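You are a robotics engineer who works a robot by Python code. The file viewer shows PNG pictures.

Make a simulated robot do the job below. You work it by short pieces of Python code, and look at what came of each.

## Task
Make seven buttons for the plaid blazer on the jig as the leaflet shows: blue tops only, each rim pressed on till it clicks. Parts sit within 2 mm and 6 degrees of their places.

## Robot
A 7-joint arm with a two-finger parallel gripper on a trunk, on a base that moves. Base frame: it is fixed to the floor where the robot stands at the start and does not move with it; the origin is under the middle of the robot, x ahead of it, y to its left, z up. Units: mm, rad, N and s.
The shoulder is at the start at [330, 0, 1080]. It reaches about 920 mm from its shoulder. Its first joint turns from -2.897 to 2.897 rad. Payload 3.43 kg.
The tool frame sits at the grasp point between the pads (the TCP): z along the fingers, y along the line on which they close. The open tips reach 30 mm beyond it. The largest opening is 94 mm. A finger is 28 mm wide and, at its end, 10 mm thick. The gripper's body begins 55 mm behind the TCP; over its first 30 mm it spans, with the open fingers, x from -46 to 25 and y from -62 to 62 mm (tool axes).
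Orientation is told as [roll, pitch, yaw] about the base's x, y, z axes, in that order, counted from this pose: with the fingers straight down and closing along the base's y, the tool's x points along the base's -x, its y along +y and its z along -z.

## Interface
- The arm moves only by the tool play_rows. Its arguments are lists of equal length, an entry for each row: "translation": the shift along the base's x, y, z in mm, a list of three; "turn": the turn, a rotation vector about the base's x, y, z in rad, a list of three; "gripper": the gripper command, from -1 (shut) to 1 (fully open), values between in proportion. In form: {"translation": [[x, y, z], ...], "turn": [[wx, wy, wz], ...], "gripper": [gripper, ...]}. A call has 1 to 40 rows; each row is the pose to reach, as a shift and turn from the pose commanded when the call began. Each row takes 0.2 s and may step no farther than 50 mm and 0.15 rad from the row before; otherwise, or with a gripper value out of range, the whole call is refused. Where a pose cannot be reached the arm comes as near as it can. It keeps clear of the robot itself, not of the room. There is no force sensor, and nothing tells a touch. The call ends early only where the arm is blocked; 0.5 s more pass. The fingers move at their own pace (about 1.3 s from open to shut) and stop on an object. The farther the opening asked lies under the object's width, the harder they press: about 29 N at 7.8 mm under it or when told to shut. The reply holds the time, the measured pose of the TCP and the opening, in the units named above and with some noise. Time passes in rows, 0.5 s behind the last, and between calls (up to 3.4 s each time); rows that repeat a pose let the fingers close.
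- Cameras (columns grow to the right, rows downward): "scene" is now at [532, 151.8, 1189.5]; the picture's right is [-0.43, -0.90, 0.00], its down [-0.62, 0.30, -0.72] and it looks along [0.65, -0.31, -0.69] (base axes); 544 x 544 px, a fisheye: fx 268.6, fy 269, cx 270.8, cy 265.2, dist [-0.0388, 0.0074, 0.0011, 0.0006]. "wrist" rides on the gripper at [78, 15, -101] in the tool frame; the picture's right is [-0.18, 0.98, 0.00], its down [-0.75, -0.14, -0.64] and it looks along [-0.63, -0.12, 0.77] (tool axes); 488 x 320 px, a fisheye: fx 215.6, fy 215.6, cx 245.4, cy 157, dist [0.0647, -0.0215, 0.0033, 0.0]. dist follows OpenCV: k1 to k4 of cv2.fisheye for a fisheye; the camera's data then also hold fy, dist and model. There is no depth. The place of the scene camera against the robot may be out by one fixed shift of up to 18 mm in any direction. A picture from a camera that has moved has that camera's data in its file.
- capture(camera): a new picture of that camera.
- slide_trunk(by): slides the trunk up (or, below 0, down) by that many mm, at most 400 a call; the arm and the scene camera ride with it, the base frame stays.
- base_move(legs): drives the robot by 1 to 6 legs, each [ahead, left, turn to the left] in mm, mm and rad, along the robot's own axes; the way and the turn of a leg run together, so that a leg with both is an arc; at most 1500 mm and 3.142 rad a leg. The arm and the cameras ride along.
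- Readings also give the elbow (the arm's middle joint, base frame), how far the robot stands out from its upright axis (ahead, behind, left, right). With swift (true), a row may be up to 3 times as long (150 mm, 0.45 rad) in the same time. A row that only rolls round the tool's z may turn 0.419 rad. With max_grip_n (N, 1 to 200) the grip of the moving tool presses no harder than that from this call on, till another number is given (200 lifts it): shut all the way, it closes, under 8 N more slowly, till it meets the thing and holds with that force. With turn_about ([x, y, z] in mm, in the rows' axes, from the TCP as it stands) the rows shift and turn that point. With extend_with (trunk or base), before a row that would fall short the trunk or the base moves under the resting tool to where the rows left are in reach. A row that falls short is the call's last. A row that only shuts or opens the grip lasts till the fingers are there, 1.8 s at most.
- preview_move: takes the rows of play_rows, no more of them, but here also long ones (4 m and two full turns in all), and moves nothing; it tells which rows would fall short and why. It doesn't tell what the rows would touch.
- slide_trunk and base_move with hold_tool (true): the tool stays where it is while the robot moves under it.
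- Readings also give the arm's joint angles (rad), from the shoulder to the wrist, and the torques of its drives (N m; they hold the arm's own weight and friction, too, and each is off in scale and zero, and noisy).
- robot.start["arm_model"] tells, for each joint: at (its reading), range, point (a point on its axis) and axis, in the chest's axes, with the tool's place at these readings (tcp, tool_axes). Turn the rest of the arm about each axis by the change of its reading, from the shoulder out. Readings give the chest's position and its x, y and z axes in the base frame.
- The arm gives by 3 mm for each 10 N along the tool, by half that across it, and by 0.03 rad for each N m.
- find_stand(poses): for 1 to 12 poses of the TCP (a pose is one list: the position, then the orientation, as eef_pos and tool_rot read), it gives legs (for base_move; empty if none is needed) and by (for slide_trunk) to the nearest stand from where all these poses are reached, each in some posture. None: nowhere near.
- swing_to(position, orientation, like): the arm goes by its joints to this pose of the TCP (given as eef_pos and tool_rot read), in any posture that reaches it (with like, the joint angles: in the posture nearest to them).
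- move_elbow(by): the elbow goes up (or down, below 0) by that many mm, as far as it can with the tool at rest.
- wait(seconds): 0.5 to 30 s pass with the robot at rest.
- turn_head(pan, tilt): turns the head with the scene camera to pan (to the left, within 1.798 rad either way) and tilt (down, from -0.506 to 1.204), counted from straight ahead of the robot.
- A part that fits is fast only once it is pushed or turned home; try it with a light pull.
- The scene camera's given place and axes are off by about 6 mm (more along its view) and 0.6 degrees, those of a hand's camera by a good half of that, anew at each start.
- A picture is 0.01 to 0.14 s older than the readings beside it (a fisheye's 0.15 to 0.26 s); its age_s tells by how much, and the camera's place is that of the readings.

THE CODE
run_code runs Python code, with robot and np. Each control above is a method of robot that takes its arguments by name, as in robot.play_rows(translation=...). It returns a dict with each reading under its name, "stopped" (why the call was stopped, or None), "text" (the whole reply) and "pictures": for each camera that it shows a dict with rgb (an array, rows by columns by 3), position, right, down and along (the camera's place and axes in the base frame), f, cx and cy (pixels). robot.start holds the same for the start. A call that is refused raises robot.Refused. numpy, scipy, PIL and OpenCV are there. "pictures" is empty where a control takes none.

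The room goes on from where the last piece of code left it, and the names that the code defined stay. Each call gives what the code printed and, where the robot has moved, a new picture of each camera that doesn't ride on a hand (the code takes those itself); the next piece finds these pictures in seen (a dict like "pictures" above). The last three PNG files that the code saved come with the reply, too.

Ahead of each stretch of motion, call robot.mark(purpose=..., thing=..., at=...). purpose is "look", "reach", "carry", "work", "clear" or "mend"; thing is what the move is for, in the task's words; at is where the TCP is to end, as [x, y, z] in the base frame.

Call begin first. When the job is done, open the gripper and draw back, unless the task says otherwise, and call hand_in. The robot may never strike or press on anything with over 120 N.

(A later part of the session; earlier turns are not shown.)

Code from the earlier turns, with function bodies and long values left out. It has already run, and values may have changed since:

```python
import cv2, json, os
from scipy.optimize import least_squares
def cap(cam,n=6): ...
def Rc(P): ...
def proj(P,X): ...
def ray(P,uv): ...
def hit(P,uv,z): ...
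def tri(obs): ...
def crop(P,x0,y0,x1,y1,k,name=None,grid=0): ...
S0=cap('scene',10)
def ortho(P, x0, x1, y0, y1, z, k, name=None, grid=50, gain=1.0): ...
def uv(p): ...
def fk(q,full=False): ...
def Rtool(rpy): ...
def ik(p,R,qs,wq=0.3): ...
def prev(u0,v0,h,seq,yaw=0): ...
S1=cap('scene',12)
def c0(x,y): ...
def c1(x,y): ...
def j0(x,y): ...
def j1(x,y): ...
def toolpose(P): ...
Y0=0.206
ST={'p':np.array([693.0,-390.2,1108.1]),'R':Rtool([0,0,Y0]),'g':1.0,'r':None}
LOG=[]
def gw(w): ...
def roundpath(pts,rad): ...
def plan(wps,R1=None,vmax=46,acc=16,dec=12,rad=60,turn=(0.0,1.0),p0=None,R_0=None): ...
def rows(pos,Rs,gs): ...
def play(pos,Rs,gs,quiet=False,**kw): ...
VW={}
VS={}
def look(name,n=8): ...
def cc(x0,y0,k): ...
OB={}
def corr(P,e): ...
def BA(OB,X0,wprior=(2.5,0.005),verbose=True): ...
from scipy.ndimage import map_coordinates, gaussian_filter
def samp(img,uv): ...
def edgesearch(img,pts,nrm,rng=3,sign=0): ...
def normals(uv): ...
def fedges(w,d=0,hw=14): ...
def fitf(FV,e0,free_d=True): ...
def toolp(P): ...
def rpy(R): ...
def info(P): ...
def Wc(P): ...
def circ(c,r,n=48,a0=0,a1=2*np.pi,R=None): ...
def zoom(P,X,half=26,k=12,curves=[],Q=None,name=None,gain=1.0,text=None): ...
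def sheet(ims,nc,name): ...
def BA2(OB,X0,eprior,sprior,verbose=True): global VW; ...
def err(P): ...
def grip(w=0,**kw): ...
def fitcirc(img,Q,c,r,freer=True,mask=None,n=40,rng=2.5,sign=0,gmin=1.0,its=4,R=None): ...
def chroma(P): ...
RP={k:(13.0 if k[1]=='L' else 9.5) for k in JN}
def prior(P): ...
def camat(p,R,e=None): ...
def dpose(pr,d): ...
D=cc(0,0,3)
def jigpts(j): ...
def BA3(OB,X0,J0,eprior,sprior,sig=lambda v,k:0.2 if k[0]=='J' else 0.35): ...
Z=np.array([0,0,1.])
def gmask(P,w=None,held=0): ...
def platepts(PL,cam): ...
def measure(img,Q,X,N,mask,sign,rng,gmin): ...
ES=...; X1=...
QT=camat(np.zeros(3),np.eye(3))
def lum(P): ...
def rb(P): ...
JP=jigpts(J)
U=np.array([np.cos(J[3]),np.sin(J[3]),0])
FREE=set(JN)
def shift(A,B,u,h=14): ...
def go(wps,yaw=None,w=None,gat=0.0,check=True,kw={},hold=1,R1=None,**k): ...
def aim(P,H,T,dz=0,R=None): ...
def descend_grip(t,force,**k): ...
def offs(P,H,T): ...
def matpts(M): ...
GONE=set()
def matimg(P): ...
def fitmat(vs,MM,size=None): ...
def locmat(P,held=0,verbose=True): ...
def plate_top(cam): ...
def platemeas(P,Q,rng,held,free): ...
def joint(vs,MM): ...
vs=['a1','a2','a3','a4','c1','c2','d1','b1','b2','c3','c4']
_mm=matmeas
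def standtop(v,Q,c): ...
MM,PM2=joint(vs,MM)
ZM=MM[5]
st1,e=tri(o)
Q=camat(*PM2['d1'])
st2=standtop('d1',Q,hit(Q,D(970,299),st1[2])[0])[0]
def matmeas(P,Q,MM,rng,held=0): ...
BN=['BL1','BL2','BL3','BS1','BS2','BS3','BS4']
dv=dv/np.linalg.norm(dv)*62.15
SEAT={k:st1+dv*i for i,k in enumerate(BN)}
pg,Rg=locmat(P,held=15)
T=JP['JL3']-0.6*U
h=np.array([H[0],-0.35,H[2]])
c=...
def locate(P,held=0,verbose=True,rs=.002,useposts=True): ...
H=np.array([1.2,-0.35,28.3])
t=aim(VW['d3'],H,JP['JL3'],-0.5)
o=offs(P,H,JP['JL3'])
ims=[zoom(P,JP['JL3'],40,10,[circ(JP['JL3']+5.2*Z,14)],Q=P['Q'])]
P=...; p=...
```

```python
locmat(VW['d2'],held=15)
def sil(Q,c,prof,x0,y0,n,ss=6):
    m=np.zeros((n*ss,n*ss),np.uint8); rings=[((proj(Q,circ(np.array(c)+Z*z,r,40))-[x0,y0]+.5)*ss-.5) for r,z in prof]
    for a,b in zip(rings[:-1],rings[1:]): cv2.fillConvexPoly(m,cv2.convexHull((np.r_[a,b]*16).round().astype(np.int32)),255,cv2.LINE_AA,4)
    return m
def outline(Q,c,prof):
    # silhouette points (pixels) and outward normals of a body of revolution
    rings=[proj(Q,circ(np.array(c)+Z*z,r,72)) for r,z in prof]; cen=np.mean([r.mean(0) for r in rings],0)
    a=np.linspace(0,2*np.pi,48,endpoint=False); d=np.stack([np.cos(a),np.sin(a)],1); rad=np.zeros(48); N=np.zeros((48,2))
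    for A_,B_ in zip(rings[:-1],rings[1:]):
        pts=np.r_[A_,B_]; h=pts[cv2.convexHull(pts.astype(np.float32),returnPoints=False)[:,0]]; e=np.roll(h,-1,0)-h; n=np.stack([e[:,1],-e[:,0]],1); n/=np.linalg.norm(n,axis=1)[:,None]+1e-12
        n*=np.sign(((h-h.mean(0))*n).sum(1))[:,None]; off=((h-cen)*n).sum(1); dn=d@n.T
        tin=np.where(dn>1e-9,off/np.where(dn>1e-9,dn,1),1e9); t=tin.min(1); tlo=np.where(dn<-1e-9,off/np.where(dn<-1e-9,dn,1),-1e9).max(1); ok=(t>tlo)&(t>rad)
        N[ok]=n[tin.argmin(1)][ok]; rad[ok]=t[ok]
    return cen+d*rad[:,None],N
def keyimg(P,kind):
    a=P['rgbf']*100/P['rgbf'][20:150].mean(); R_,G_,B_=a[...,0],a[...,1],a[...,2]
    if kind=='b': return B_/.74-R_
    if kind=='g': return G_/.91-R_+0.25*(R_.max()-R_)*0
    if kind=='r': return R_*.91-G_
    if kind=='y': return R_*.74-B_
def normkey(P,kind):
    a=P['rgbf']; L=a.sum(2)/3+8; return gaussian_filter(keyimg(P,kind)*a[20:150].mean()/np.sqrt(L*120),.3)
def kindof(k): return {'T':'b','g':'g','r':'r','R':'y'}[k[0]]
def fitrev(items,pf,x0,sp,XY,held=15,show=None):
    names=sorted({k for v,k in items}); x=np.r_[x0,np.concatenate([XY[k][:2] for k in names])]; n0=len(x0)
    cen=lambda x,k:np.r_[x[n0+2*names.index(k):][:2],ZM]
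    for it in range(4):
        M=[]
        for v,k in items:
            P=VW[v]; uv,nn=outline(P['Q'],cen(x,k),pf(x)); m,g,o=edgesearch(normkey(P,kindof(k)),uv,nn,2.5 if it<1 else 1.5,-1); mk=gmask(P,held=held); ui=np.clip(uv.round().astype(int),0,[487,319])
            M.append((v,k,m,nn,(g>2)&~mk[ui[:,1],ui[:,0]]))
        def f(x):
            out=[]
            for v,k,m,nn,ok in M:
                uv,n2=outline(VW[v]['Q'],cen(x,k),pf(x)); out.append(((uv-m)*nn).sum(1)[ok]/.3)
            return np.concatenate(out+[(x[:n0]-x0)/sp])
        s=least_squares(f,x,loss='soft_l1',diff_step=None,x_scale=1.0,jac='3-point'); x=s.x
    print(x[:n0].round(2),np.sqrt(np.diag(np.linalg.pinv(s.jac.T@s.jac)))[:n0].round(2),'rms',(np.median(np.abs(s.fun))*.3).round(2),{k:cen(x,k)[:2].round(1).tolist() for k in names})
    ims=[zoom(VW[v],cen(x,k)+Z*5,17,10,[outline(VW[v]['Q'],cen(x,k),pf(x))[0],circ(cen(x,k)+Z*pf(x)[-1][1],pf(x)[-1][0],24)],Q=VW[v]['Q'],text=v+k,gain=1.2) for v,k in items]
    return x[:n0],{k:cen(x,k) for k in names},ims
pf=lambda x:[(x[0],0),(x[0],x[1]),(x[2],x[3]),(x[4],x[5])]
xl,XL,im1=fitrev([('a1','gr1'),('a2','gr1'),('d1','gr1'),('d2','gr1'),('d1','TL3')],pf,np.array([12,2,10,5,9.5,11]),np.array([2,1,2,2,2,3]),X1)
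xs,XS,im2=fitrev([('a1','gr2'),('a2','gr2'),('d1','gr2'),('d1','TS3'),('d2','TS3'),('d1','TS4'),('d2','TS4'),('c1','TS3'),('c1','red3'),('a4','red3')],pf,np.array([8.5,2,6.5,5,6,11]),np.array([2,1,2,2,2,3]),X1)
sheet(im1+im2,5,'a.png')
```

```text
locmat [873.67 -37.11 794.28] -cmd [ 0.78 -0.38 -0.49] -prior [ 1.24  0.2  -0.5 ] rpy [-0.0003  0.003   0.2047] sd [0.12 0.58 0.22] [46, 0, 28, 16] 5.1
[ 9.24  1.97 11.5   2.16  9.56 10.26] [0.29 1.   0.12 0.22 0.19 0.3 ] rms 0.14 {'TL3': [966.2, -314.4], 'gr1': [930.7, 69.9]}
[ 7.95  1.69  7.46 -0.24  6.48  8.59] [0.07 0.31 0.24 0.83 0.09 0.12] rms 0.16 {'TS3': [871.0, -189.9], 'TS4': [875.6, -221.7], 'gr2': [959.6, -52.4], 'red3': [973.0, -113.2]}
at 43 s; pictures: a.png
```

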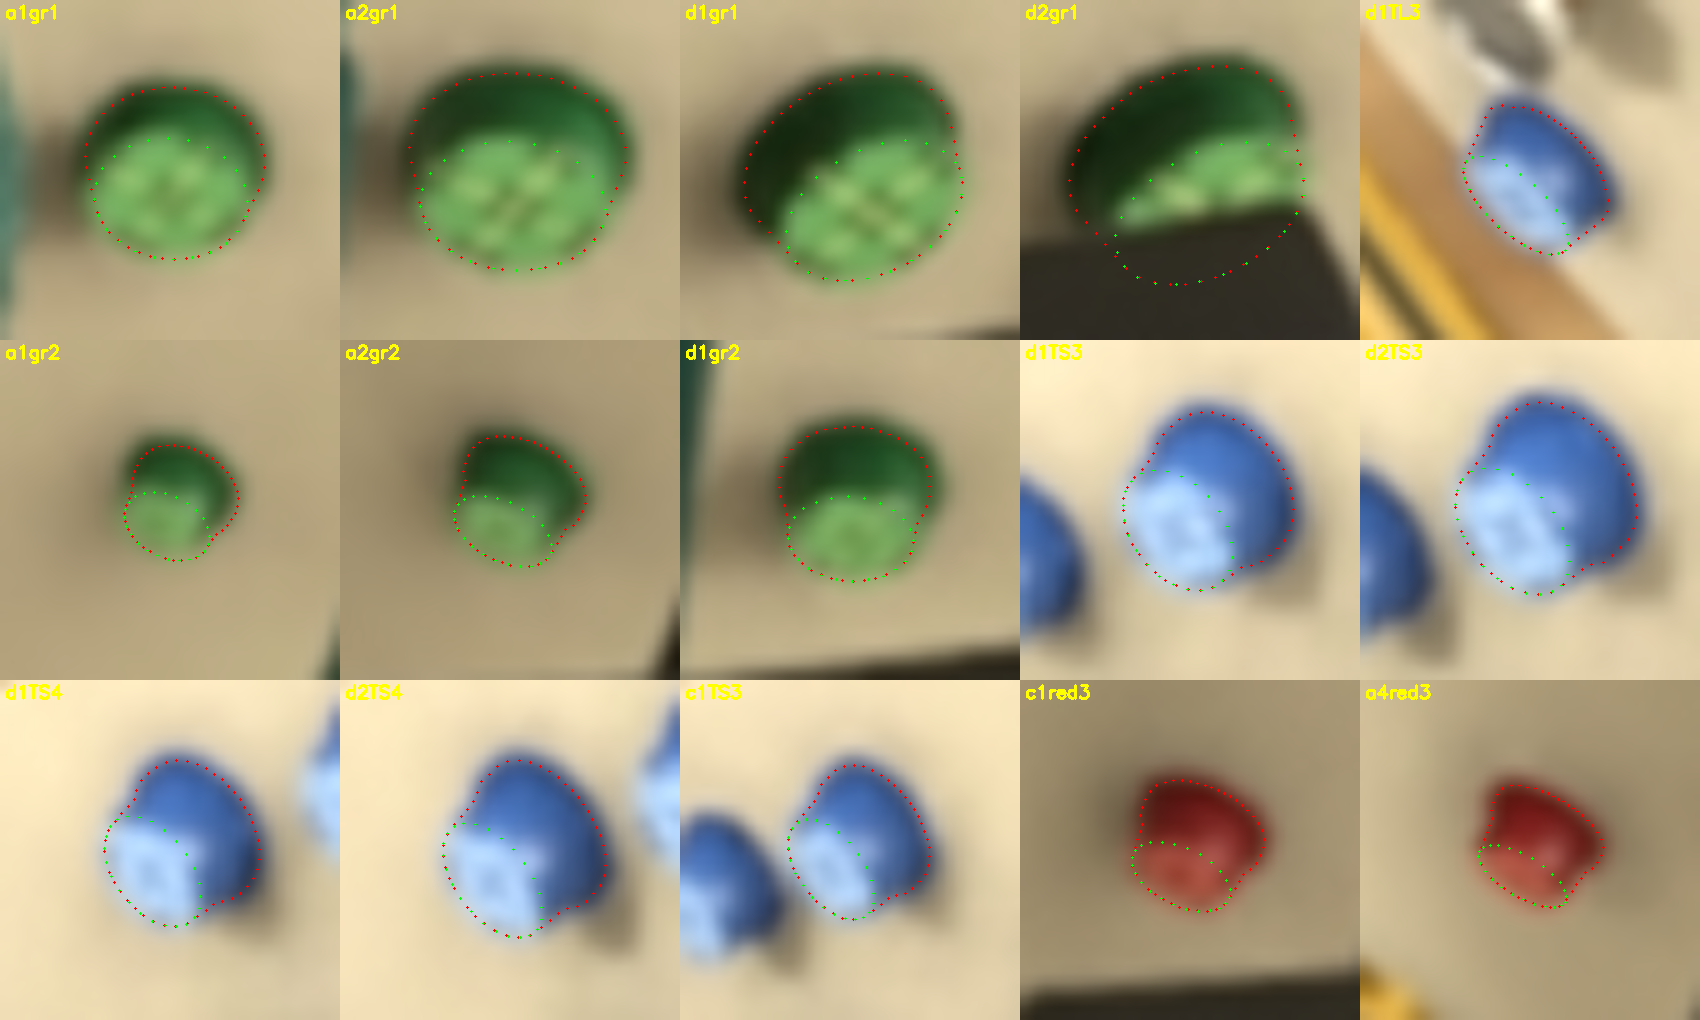

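```python
KN={k:SEAT[k]+Z*2.8 for k in BN}; KN.update(JP)
KN['gr1']=XL['gr1']+Z*4.8+np.array([-0.8,0,0]); KN['TL3']=XL['TL3']+Z*4.8+np.array([-0.5,0.6,0])
for k in XS: KN[k]=XS[k]+Z*4.5+np.array([-0.8,0.3,0])
def fitS(P,name):
    ks=[k for k in KN if (name,k) in OB]; mp=matpts(MM); d=ES[name].copy()
    for it in range(3):
        Q=corr(P,d); img=-P['rgbf'][...,2]; M=[]
        for X,n in mp:
            if ((Q['position']-X)@n).mean()>0: continue
            ok,m,nn=measure(img,Q,X,np.tile(n,(len(X),1)),np.zeros(img.shape,bool),1,2,10); M.append((X[ok],m[ok],nn[ok]))
        f=lambda d:np.concatenate([((proj(corr(P,d),[KN[k] for k in ks])-np.array([OB[(name,k)] for k in ks]))/.25).ravel()]+[((proj(corr(P,d),X)-m)*nn).sum(1)/.5 for X,m,nn in M]+[d/np.array([12,12,12,.02,.02,.02])])
        s=least_squares(f,d,loss='cauchy',x_scale='jac'); d=s.x
    print(name,d.round(4),np.median(np.abs(s.fun)).round(2)); return corr(P,d),d
QS0,_=fitS(S0,'S0'); QS1,ES1=fitS(S1,'S1')
for k in X1:
    if k[0] in 'TRPgr':
        h={'T':4.8,'g':4.8,'r':4.8,'R':4.8,'P':9}[k[0]]
        a=hit(QS0,OB[('S0',k)],ZM+h)[0]; b=hit(QS1,OB[('S1',k)],ZM+h)[0]; X1[k]=KN.get(k,0.65*b+0.35*a); print(k,a.round(1),b.round(1),X1[k].round(1),tri([(QS0,OB[('S0',k)]),(QS1,OB[('S1',k)])])[0][2].round(1))
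ims=[]
for k,rr in [('P1',12),('P3',9),('P5',12),('P6',9),('P7',9)]:
    c=X1[k].copy(); c[2]=ZM
    for P,Q in [(S0,QS0),(S1,QS1)]: ims.append(zoom(P,c+Z*9,12,14,[circ(c,rr,16),circ(c+Z*18,rr,16)],Q=Q,text=k))
sheet(ims,5,'a.png')
```

```text
S0 [-3.8402 -6.0031  2.4055 -0.0164  0.0058 -0.0116] 0.27
S1 [-0.0966 -4.1332  2.9193 -0.0141  0.0064 -0.0123] 0.33
P1 [1071.2  133.   763.3] [1071.2  132.9  763.3] [1071.2  132.9  763.3] 763.3
P2 [1083.6   72.3  763.3] [1084.5   71.7  763.3] [1084.2   71.9  763.3] 761.6
P3 [1098.2   11.3  763.3] [1097.8   11.2  763.3] [1097.9   11.3  763.3] 764.3
P4 [1111.7  -49.6  763.3] [1111.4  -49.7  763.3] [1111.5  -49.6  763.3] 764.1
P5 [1125.  -110.7  763.3] [1125.  -110.6  763.3] [1125.  -110.6  763.3] 763.2
P6 [1138.  -171.4  763.3] [1138.8 -171.3  763.3] [1138.5 -171.3  763.3] 761.5
P7 [1152.5 -233.5  763.3] [1152.4 -232.3  763.3] [1152.5 -232.7  763.3] 762.4
RL1 [957.1  14.2 759.1] [957.3  13.8 759.1] [957.3  13.9 759.1] 758.6
RL2 [1028.9 -190.9  759.1] [1029.7 -190.3  759.1] [1029.4 -190.5  759.1] 756.9
RL3 [1056.5 -254.4  759.1] [1058.2 -255.8  759.1] [1057.6 -255.3  759.1] 756.0
RS1 [954.5 123.5 759.1] [954.4 123.2 759.1] [954.4 123.3 759.1] 759.5
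RS2 [1094.7  -15.   759.1] [1093.7  -15.   759.1] [1094.1  -15.   759.1] 761.1
RS3 [ 967.1 -193.4  759.1] [ 967.1 -194.   759.1] [ 967.1 -193.8  759.1] 759.4
RS4 [1110.3 -264.3  759.1] [1111.  -264.2  759.1] [1110.7 -264.2  759.1] 757.5
TL1 [1117.1 -208.6  759.1] [1119.2 -208.9  759.1] [1118.4 -208.8  759.1] 754.6
TL2 [1189.8 -227.8  759.1] [1191.2 -228.1  759.1] [1190.7 -228.   759.1] 756.2
TL3 [ 965.5 -313.6  759.1] [ 964.7 -313.   759.1] [ 965.7 -313.8  759.1] 760.5
TS1 [1052.3 -125.8  759.1] [1053.7 -126.5  759.1] [1053.2 -126.2  759.1] 756.2
TS2 [1162.4 -267.7  759.1] [1162.3 -267.1  759.1] [1162.3 -267.4  759.1] 758.9
TS3 [ 868.7 -188.   759.1] [ 869.4 -188.   759.1] [ 870.2 -189.6  758.8] 757.5
TS4 [ 873.7 -220.4  759.1] [ 873.7 -219.6  759.1] [ 874.8 -221.4  758.8] 759.1
gr1 [929.6  70.4 759.1] [929.7  70.4 759.1] [929.9  69.9 759.1] 759.0
gr2 [956.7 -51.2 759.1] [956.7 -51.  759.1] [958.8 -52.1 758.8] 759.0
red1 [997.7  85.2 759.1] [998.5  85.4 759.1] [998.2  85.3 759.1] 757.3
red2 [1012.    24.7  759.1] [1011.9   25.1  759.1] [1011.9   24.9  759.1] 759.2
red3 [ 970.2 -112.5  759.1] [ 970.5 -111.6  759.1] [ 972.2 -112.9  758.8] 758.1
at 43 s; pictures: a.png
```

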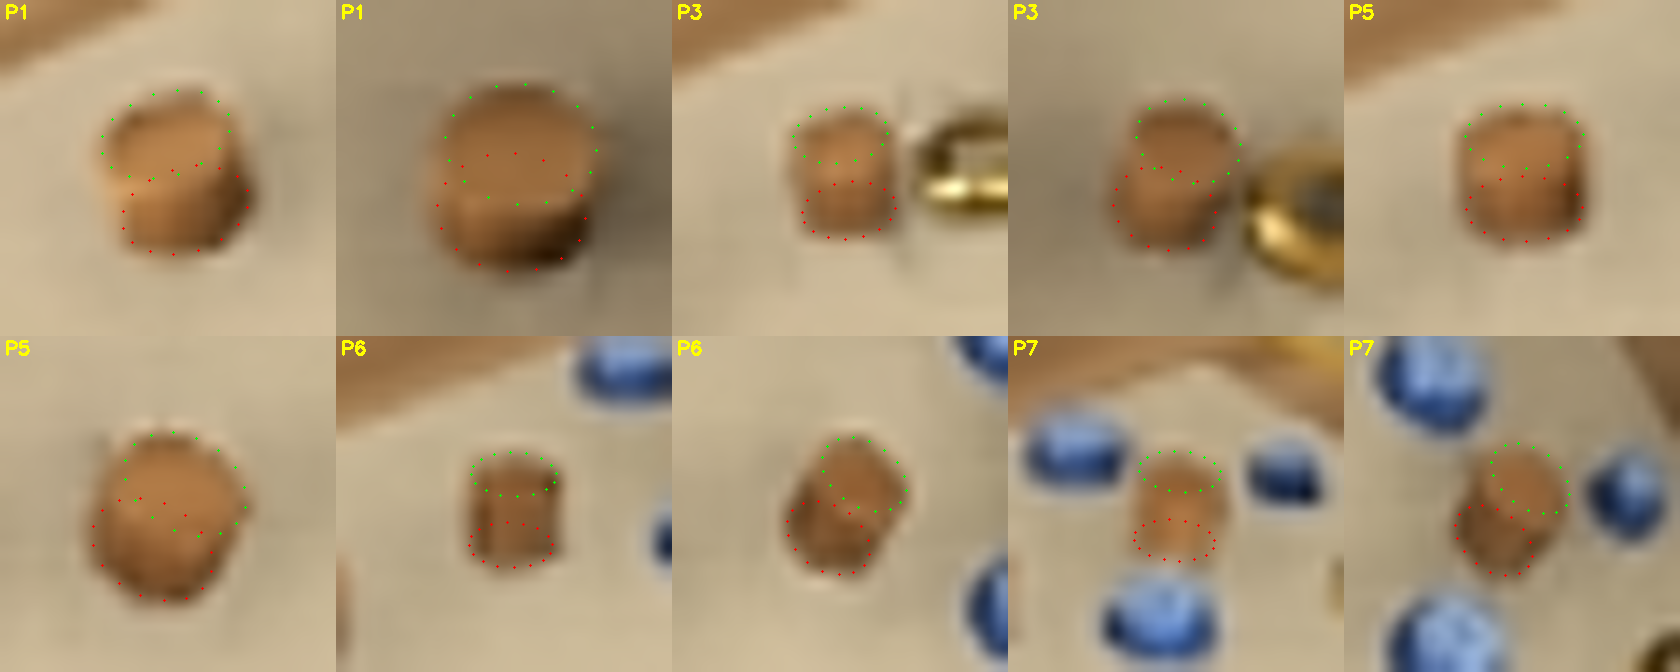

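```python
RAD={}
for k in X1:
    if k[0]=='P': RAD[k]=13.5 if k in('P1','P2','P5') else 10
    elif k[:2]=='TL' or k in('gr1','red2'): RAD[k]=12.3
    elif k[0] in 'Tgr': RAD[k]=8.7
    elif k[:2]=='RL': RAD[k]=17
    elif k[:2]=='RS': RAD[k]=13.5
    elif k[:2]=='BL': RAD[k]=7.2
    elif k[:2]=='BS': RAD[k]=10.7
def clear(k,dy,w,gone=(),c=None,xo=0):
    c=X1[k] if c is None else c; a=Y0+dy; u=np.array([np.cos(a),np.sin(a)]); v=np.array([-np.sin(a),np.cos(a)]); best=(99,'')
    for j in RAD:
        if j==k or j in gone or j in GONE: continue
        d=(X1[j]-c)[:2]; x=abs(d@u-xo); y=abs(d@v); dx=max(x-14,0); dy_=max(w/2-y,y-(w/2+11),0) if y>w/2 else (0 if dx>0 and y>RAD[k] else w/2-y)
        best=min(best,(np.hypot(dx,dy_)-RAD[j],j))
    return best
gone=[]
for k,w in [('TL1',28),('TL2',30),('TL3',30),('RL1',44),('RL2',44),('RL3',44),('TS1',24),('TS2',24),('TS3',24),('TS4',24),('RS1',36),('RS2',34),('RS3',36),('RS4',36)]:
    print(k,' '.join('%.1f:%.0f'%(dy,clear(k,dy,w,gone)[0]) for dy in np.arange(-1.6,1.61,.2))); gone.append(k)
```

```text
TL1 -1.6:6 -1.4:5 -1.2:4 -1.0:6 -0.8:7 -0.6:7 -0.4:6 -0.2:4 -0.0:5 0.2:3 0.4:4 0.6:6 0.8:7 1.0:5 1.2:3 1.4:4 1.6:7
TL2 -1.6:3 -1.4:1 -1.2:-1 -1.0:1 -0.8:5 -0.6:10 -0.4:10 -0.2:11 -0.0:14 0.2:13 0.4:10 0.6:6 0.8:1 1.0:-1 1.2:1 1.4:2 1.6:2
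TL3 -1.6:16 -1.4:21 -1.2:25 -1.0:28 -0.8:29 -0.6:25 -0.4:21 -0.2:17 -0.0:13 0.2:12 0.4:14 0.6:15 0.8:15 1.0:13 1.2:12 1.4:14 1.6:18
RL1 -1.6:10 -1.4:10 -1.2:8 -1.0:9 -0.8:14 -0.6:20 -0.4:17 -0.2:14 -0.0:15 0.2:17 0.4:16 0.6:14 0.8:13 1.0:9 1.2:8 1.4:10 1.6:10
RL2 -1.6:15 -1.4:13 -1.2:14 -1.0:17 -0.8:23 -0.6:23 -0.4:19 -0.2:18 -0.0:19 0.2:21 0.4:19 0.6:18 0.8:15 1.0:13 1.2:14 1.4:16 1.6:15
RL3 -1.6:5 -1.4:6 -1.2:10 -1.0:16 -0.8:22 -0.6:26 -0.4:31 -0.2:28 -0.0:23 0.2:18 0.4:11 0.6:6 0.8:5 1.0:6 1.2:7 1.4:6 1.6:5
TS1 -1.6:37 -1.4:36 -1.2:34 -1.0:33 -0.8:34 -0.6:37 -0.4:40 -0.2:44 -0.0:47 0.2:45 0.4:41 0.6:37 0.8:34 1.0:33 1.2:34 1.4:36 1.6:37
TS2 -1.6:13 -1.4:12 -1.2:10 -1.0:8 -0.8:4 -0.6:-0 -0.4:-1 -0.2:2 -0.0:3 0.2:3 0.4:1 0.6:-1 0.8:1 1.0:5 1.2:9 1.4:11 1.6:13
TS3 -1.6:5 -1.4:5 -1.2:6 -1.0:3 -0.8:-1 -0.6:-4 -0.4:-1 -0.2:0 -0.0:0 0.2:-1 0.4:-3 0.6:-2 0.8:2 1.0:5 1.2:8 1.4:6 1.6:4
TS4 -1.6:3 -1.4:2 -1.2:-0 -1.0:1 -0.8:6 -0.6:9 -0.4:12 -0.2:15 -0.0:13 0.2:10 0.4:7 0.6:3 0.8:0 1.0:1 1.2:3 1.4:4 1.6:3
RS1 -1.6:22 -1.4:17 -1.2:15 -1.0:14 -0.8:17 -0.6:17 -0.4:16 -0.2:14 -0.0:15 0.2:17 0.4:18 0.6:20 0.8:20 1.0:17 1.2:17 1.4:20 1.6:21
RS2 -1.6:4 -1.4:-0 -1.2:-4 -1.0:-8 -0.8:-10 -0.6:-10 -0.4:-10 -0.2:-10 -0.0:-10 0.2:-10 0.4:-6 0.6:-2 0.8:-2 1.0:2 1.2:7 1.4:7 1.6:3
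RS3 -1.6:19 -1.4:21 -1.2:21 -1.0:18 -0.8:18 -0.6:20 -0.4:25 -0.2:30 -0.0:34 0.2:35 0.4:34 0.6:32 0.8:27 1.0:22 1.2:19 1.4:18 1.6:20
RS4 -1.6:10 -1.4:11 -1.2:13 -1.0:13 -0.8:11 -0.6:10 -0.4:13 -0.2:18 -0.0:23 0.2:27 0.4:31 0.6:29 0.8:25 1.0:20 1.2:15 1.4:11 1.6:10
at 43 s; pictures: none, as the robot has not moved
```

```python
GONE|={'BL1x'}
c=X1['TL1']; robot.mark(purpose='reach',thing='first large blue top',at=[1118,-209,789])
p=ST['p'].copy()
r=go([p+Z*45,[c[0],c[1],848],[c[0],c[1],816]],yaw=Y0-0.7,w=29,gat=0.3,rad=[32,30],acc=14,dec=9,hold=2,turn=(.08,.9))
P=look('e1',8); p,R=locmat(P)
crop(P,0,0,488,320,3,'a.png',20)
cb=np.r_[c[:2],ZM]
sheet([zoom(P,c,25,14,[circ(cb,12),circ(cb+Z*10,9.7)],Q=P['Q'],gain=1.2),zoom(P,c,25,14,Q=P['Q'],gain=1.2)],2,'b.png')
```

```text
t 46.9 n 20 cmd [1118.4 -208.8  816. ] err [ 0.4 -0.2 -0.7] rot [0.003, 0.005, -0.495] w 29.2 elb [804.4, -324.2, 1095.9] q [ 1.05  1.51 -1.8   1.48  1.54 -1.34  1.15] ch 1127.6
locmat [1118.63 -210.02  816.69] -cmd [ 0.19 -1.21  0.69] -prior [ 0.15 -0.61  0.62] rpy [ 0.0019  0.0046 -0.4954] sd [0.54 0.48 0.5 ] [0, 19, 0, 18] 1.0
at 47 s; pictures: scene, a.png, b.png
```

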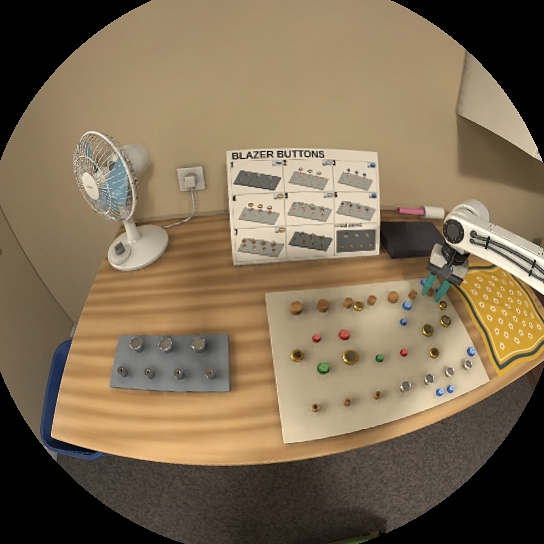

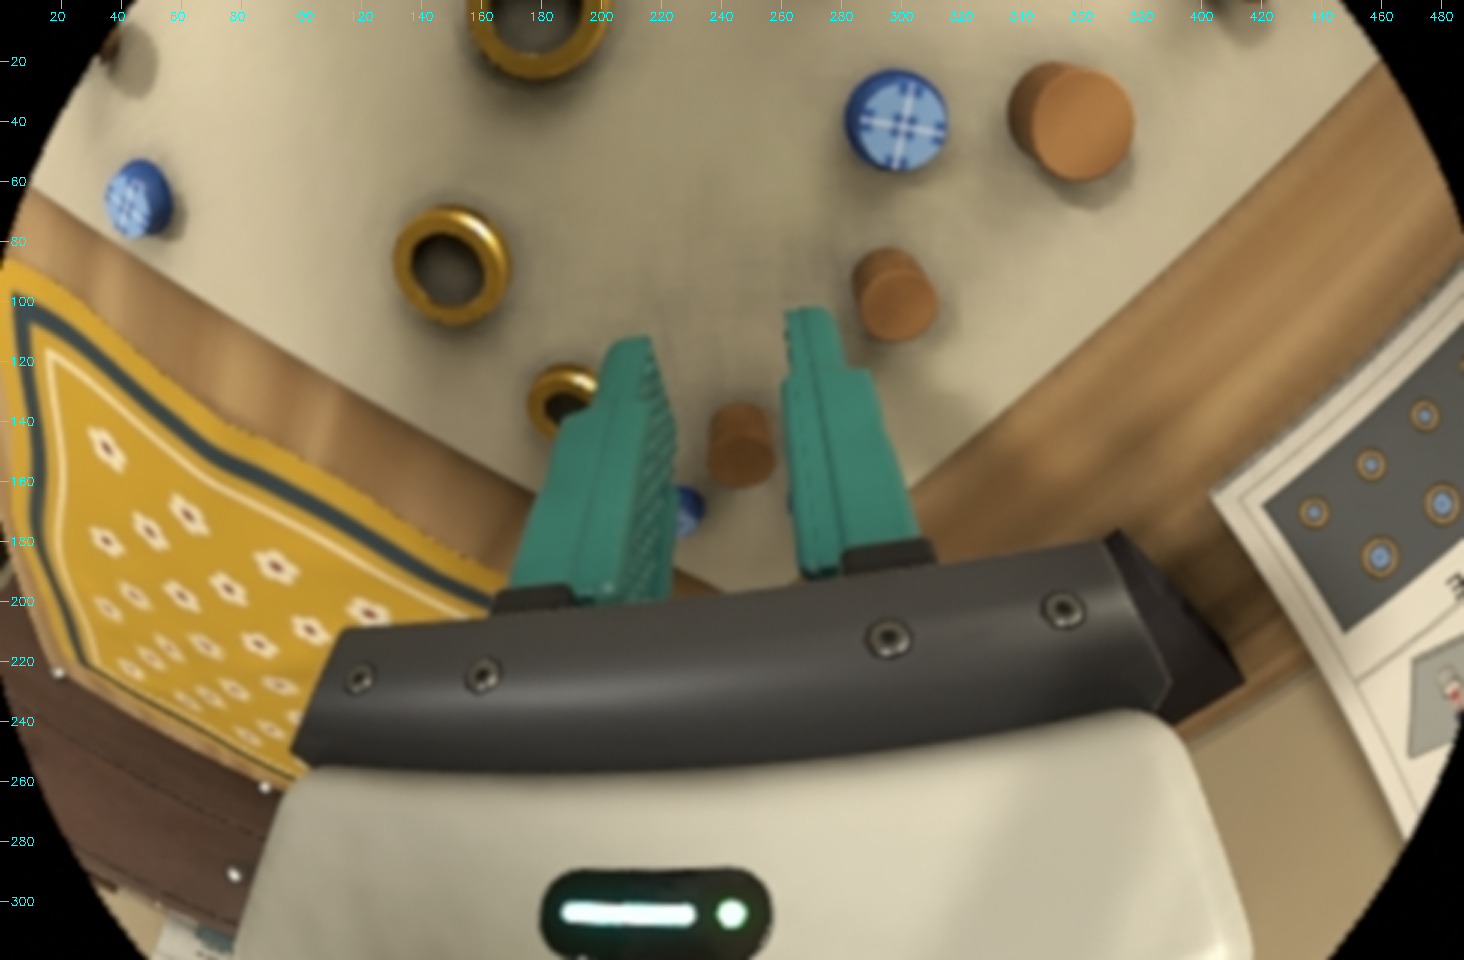

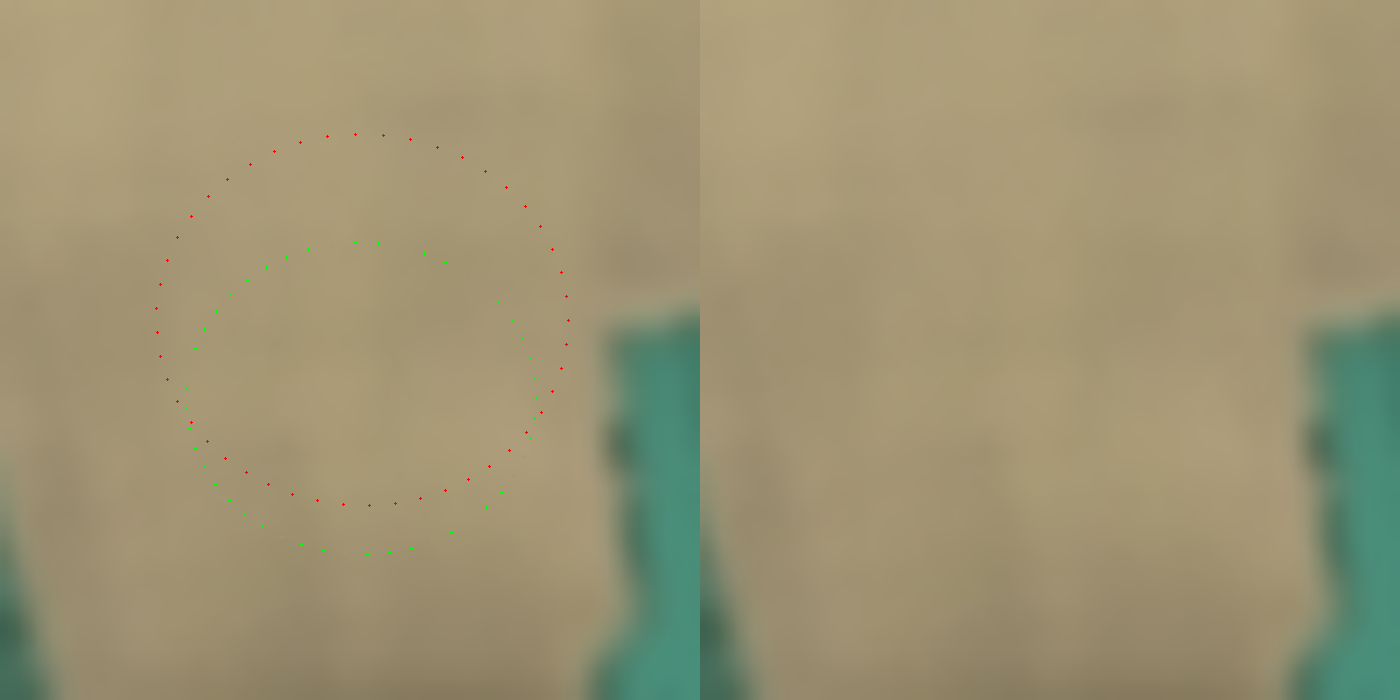

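```python
P=VW['e1']; S2=cap('scene',8); VS['S2']=S2
sheet([crop(S1,260,270,495,445,4),crop(S2,260,270,495,445,4)],2,'a.png')
c=hit(P['Q'],D(897,122),ZM+6)[0]; print(c)
X1['TL1']=c.copy(); X1['TL1'][2]=ZM+4.8
crop(P,400,110,488,240,11,'b.png',10)
cb=np.r_[c[:2],ZM]
ims=[zoom(P,c,24,12,[circ(cb,12),circ(cb+Z*10,9.7)],Q=P['Q'],gain=1.2),zoom(P,c,24,12,Q=P['Q'],gain=1.2)]
for k in ['RL3','TL3','P5','P6']: ims.append(zoom(P,X1[k],24,12,[circ(np.r_[X1[k][:2],ZM],RAD[k])],Q=P['Q'],gain=1.2,text=k))
sheet(ims,3,'c.png')
print(LOG[-1][2]['text'])
```

```text
[1102.08481143 -145.76313502  760.29699174]
time: 46.9
eef_pos: [1118.8, -209.0, 815.3]
tool_rot: [0.003, 0.005, -0.495]
gripper_width: 29.2
joint angles: [1.049, 1.513, -1.799, 1.485, 1.538, -1.339, 1.148]
joint torques: [0.21, 26.77, 14.89, 1.85, -0.84, -0.19, 0.19]
elbow: [804.4, -324.2, 1095.9]
joints allow a turn about the tool's z of: [1.92, -4.014]
trunk travel left (down, up): [-325.0, 285.0]
robot x, y, heading: [210.3, -140.6, 0.208]
stands out: [929.0, 450.0, 338.0, 372.0]
chest position: [530.6, -72.2, 1127.6]
chest axes: [[0.9787, 0.2051, -0.0002], [-0.2051, 0.9787, 0.0001], [0.0002, 0.0, 1.0]]
head pan, tilt: [-0.099, 0.749]
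at 47 s; pictures: a.png, b.png, c.png
```

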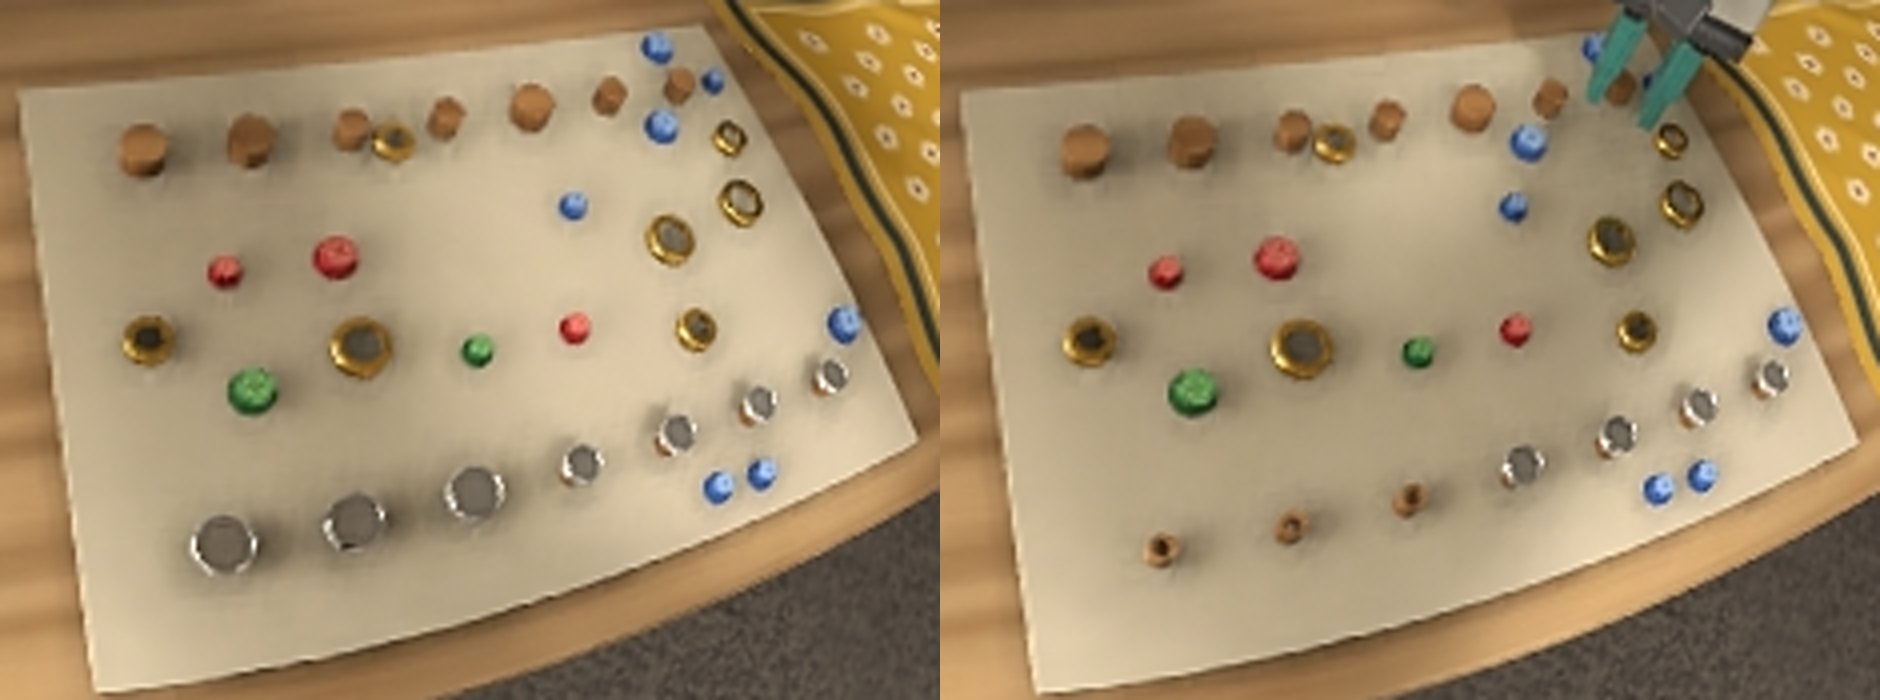

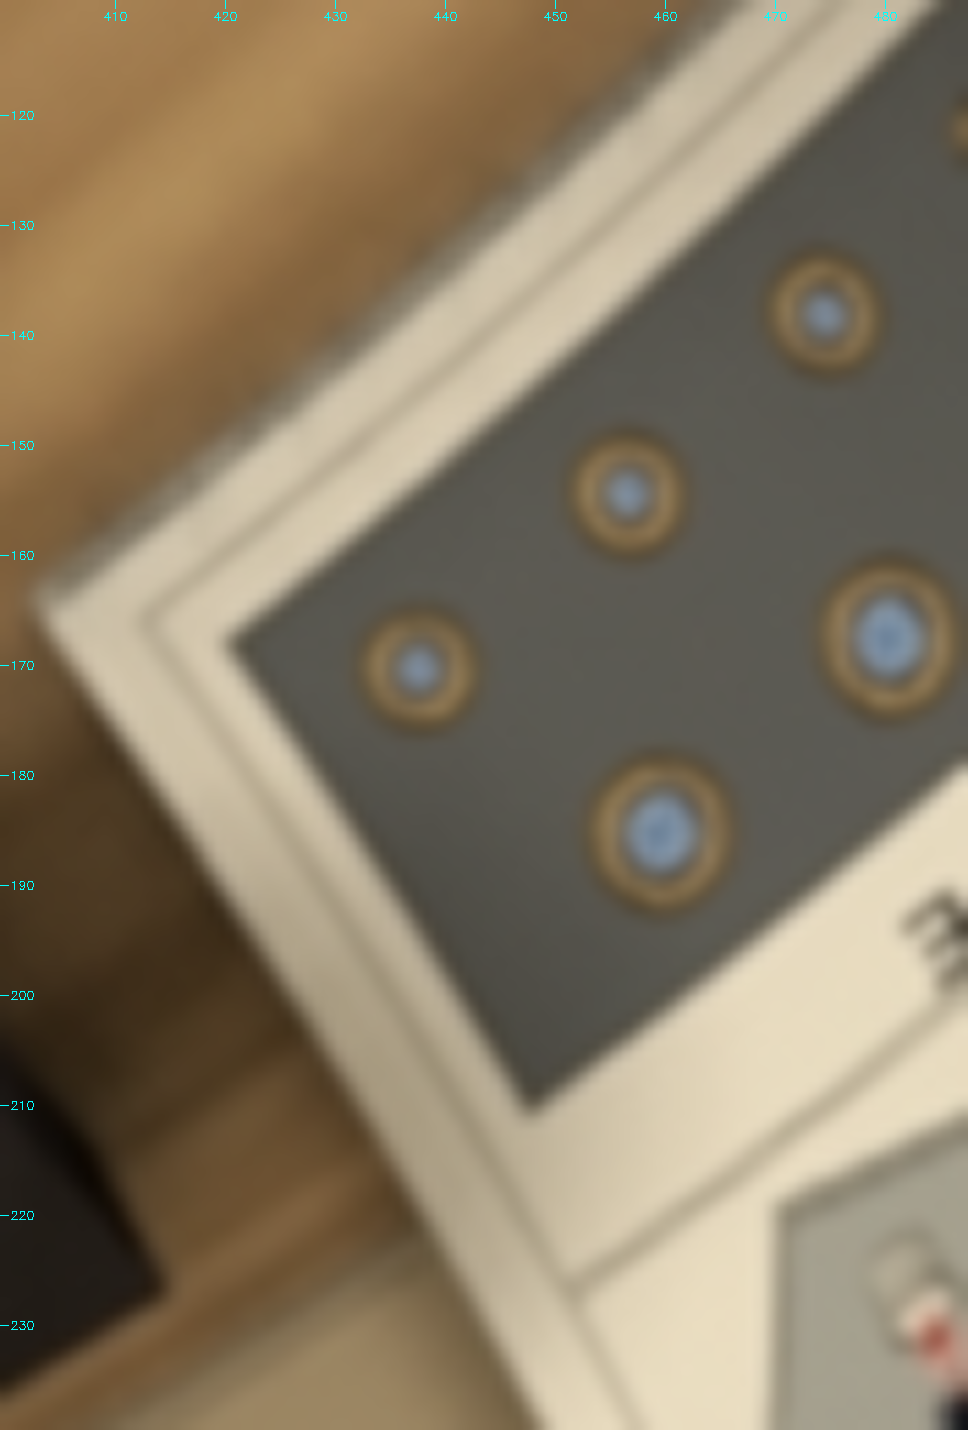

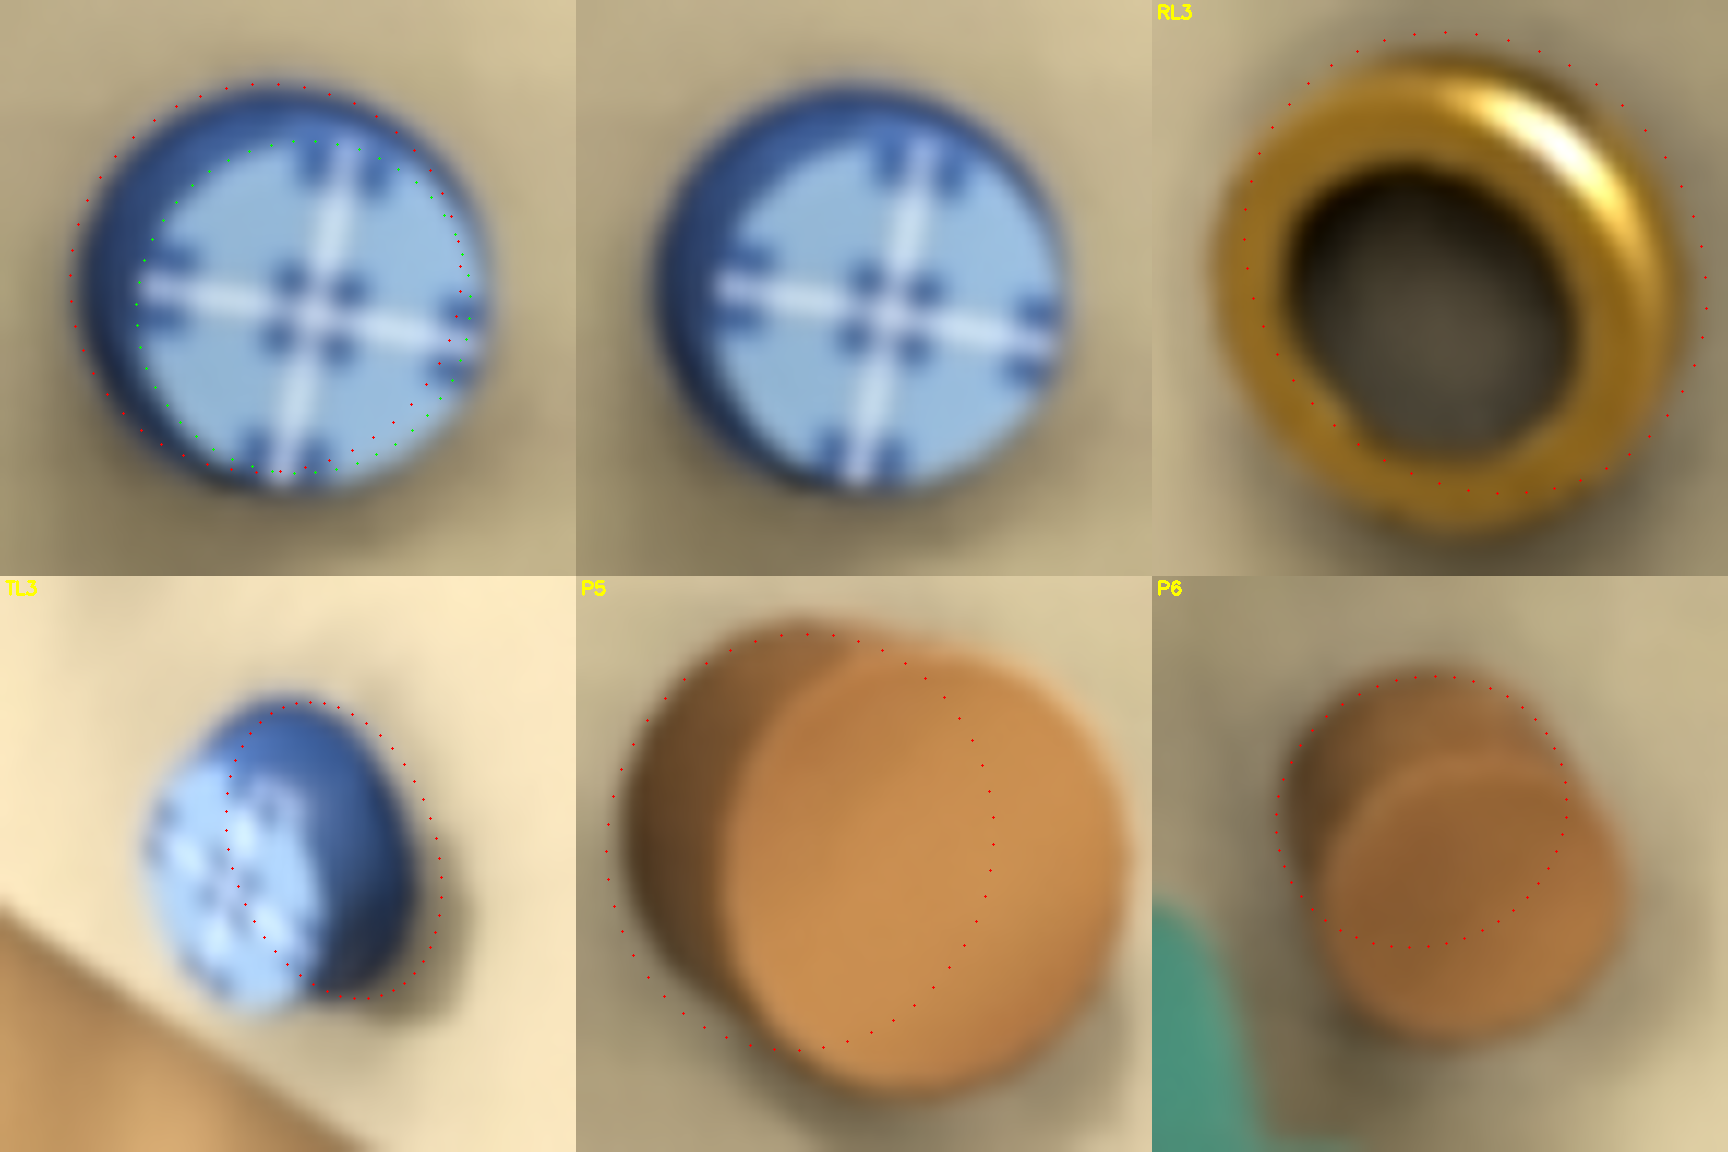

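```python
P=look('e1b',40); P['pose']=VW['e1']['pose']; P['Q']=VW['e1']['Q']
lay=dict(JS4=(-96,-64),JS3=(-32,-64),JS2=(32,-64),JL3=(-70,0),JL2=(0,0))  # (v,u)
px=dict(JS4=(437.6,170.2),JS3=(456.5,154.5),JS2=(474.5,138.1),JL3=(459.6,185.2),JL2=(480.3,167.4))
def rectify(P,px,lay):
    Q=P['Q']; bl=P['rgbf'][...,2]-P['rgbf'][...,0]*.85; ref={}
    for k,u in px.items():
        u=np.array(u,float)
        for i in range(5):
            g=np.mgrid[-4:4.01:.25,-4:4.01:.25].reshape(2,-1).T; v=np.clip(samp(bl,u+g)-15,0,None); u=u+(g*v[:,None]).sum(0)/v.sum()
        ref[k]=u
    rr=ray(Q,np.array(list(ref.values()))); m=rr.mean(0); m/=np.linalg.norm(m); a=np.cross(m,Z); a/=np.linalg.norm(a); b=np.cross(m,a); B_=np.array([a,b,m]); q=rr@B_.T; q=q[:,:2]/q[:,2:]
    Hh,_=cv2.findHomography(np.array([lay[k] for k in ref],float),q)
    def f(vu):
        h=np.c_[vu,np.ones(len(vu))]@Hh.T; h/=h[:,2:]; return proj(Q,Q['position']+300*h@B_)
    print((f(np.array([lay[k] for k in ref],float))-np.array(list(ref.values()))).round(2).tolist()); return f
f=rectify(P,px,lay); ims=[]
for k in ['JL3','JL2','JS4','JS3']:
    g=np.linspace(18,-18,360); Vv,Uu=np.meshgrid(g+lay[k][0],g+lay[k][1]); uvv=f(np.c_[Vv.ravel(),Uu.ravel()]); im=samp(P['rgbf'],uvv).reshape(360,360,3)
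    L=im[...,:2].mean(2); rad=np.hypot(*np.meshgrid(g,g)); ri=(rad*10).astype(int); prof=np.bincount(ri.ravel(),L.ravel())/np.maximum(1,np.bincount(ri.ravel())); res=L-prof[ri]
    ang=np.arctan2(Vv-lay[k][0],Uu-lay[k][1])
    print(k,[(r0,round(float(abs(z)),2),round(float(np.degrees(np.angle(z))/4))) for r0 in range(2,14,1) for z in [2*(res*np.exp(4j*ang))[(rad>=r0-.5)&(rad<r0+.5)].mean()]])
    ims+=[np.clip(im*1.4,0,255).astype(np.uint8),np.repeat(np.clip(128+res*14,0,255).astype(np.uint8)[...,None],3,2)]
sheet(ims,4,'a.png')
```

```text
[[-0.0, 0.02], [0.03, -0.02], [-0.02, -0.0], [-0.02, -0.02], [0.02, 0.02]]
JL3 [(2, 0.19, -7), (3, 0.54, -5), (4, 0.9, -3), (5, 0.83, -2), (6, 0.05, -2), (7, 1.35, 45), (8, 2.64, 45), (9, 3.18, 45), (10, 2.85, -45), (11, 1.94, -43), (12, 0.89, -37), (13, 0.54, -14)]
JL2 [(2, 0.08, -16), (3, 0.26, -8), (4, 0.46, -6), (5, 0.4, -9), (6, 0.52, -34), (7, 1.63, -41), (8, 2.82, -42), (9, 3.43, -43), (10, 3.19, -44), (11, 2.66, -43), (12, 2.4, -41), (13, 1.99, -39)]
JS4 [(2, 0.11, 44), (3, 0.43, -43), (4, 0.83, -42), (5, 0.9, -42), (6, 0.58, -42), (7, 0.38, -36), (8, 0.55, -28), (9, 0.5, -19), (10, 0.82, 1), (11, 1.36, 6), (12, 1.2, 8), (13, 0.61, 8)]
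JS3 [(2, 0.16, -43), (3, 0.57, -42), (4, 1.07, -43), (5, 1.19, -44), (6, 0.96, 43), (7, 0.83, 43), (8, 0.83, 43), (9, 0.62, 40), (10, 0.42, 26), (11, 0.49, 16), (12, 0.31, 14), (13, 0.08, 7)]
at 47 s; pictures: a.png
```

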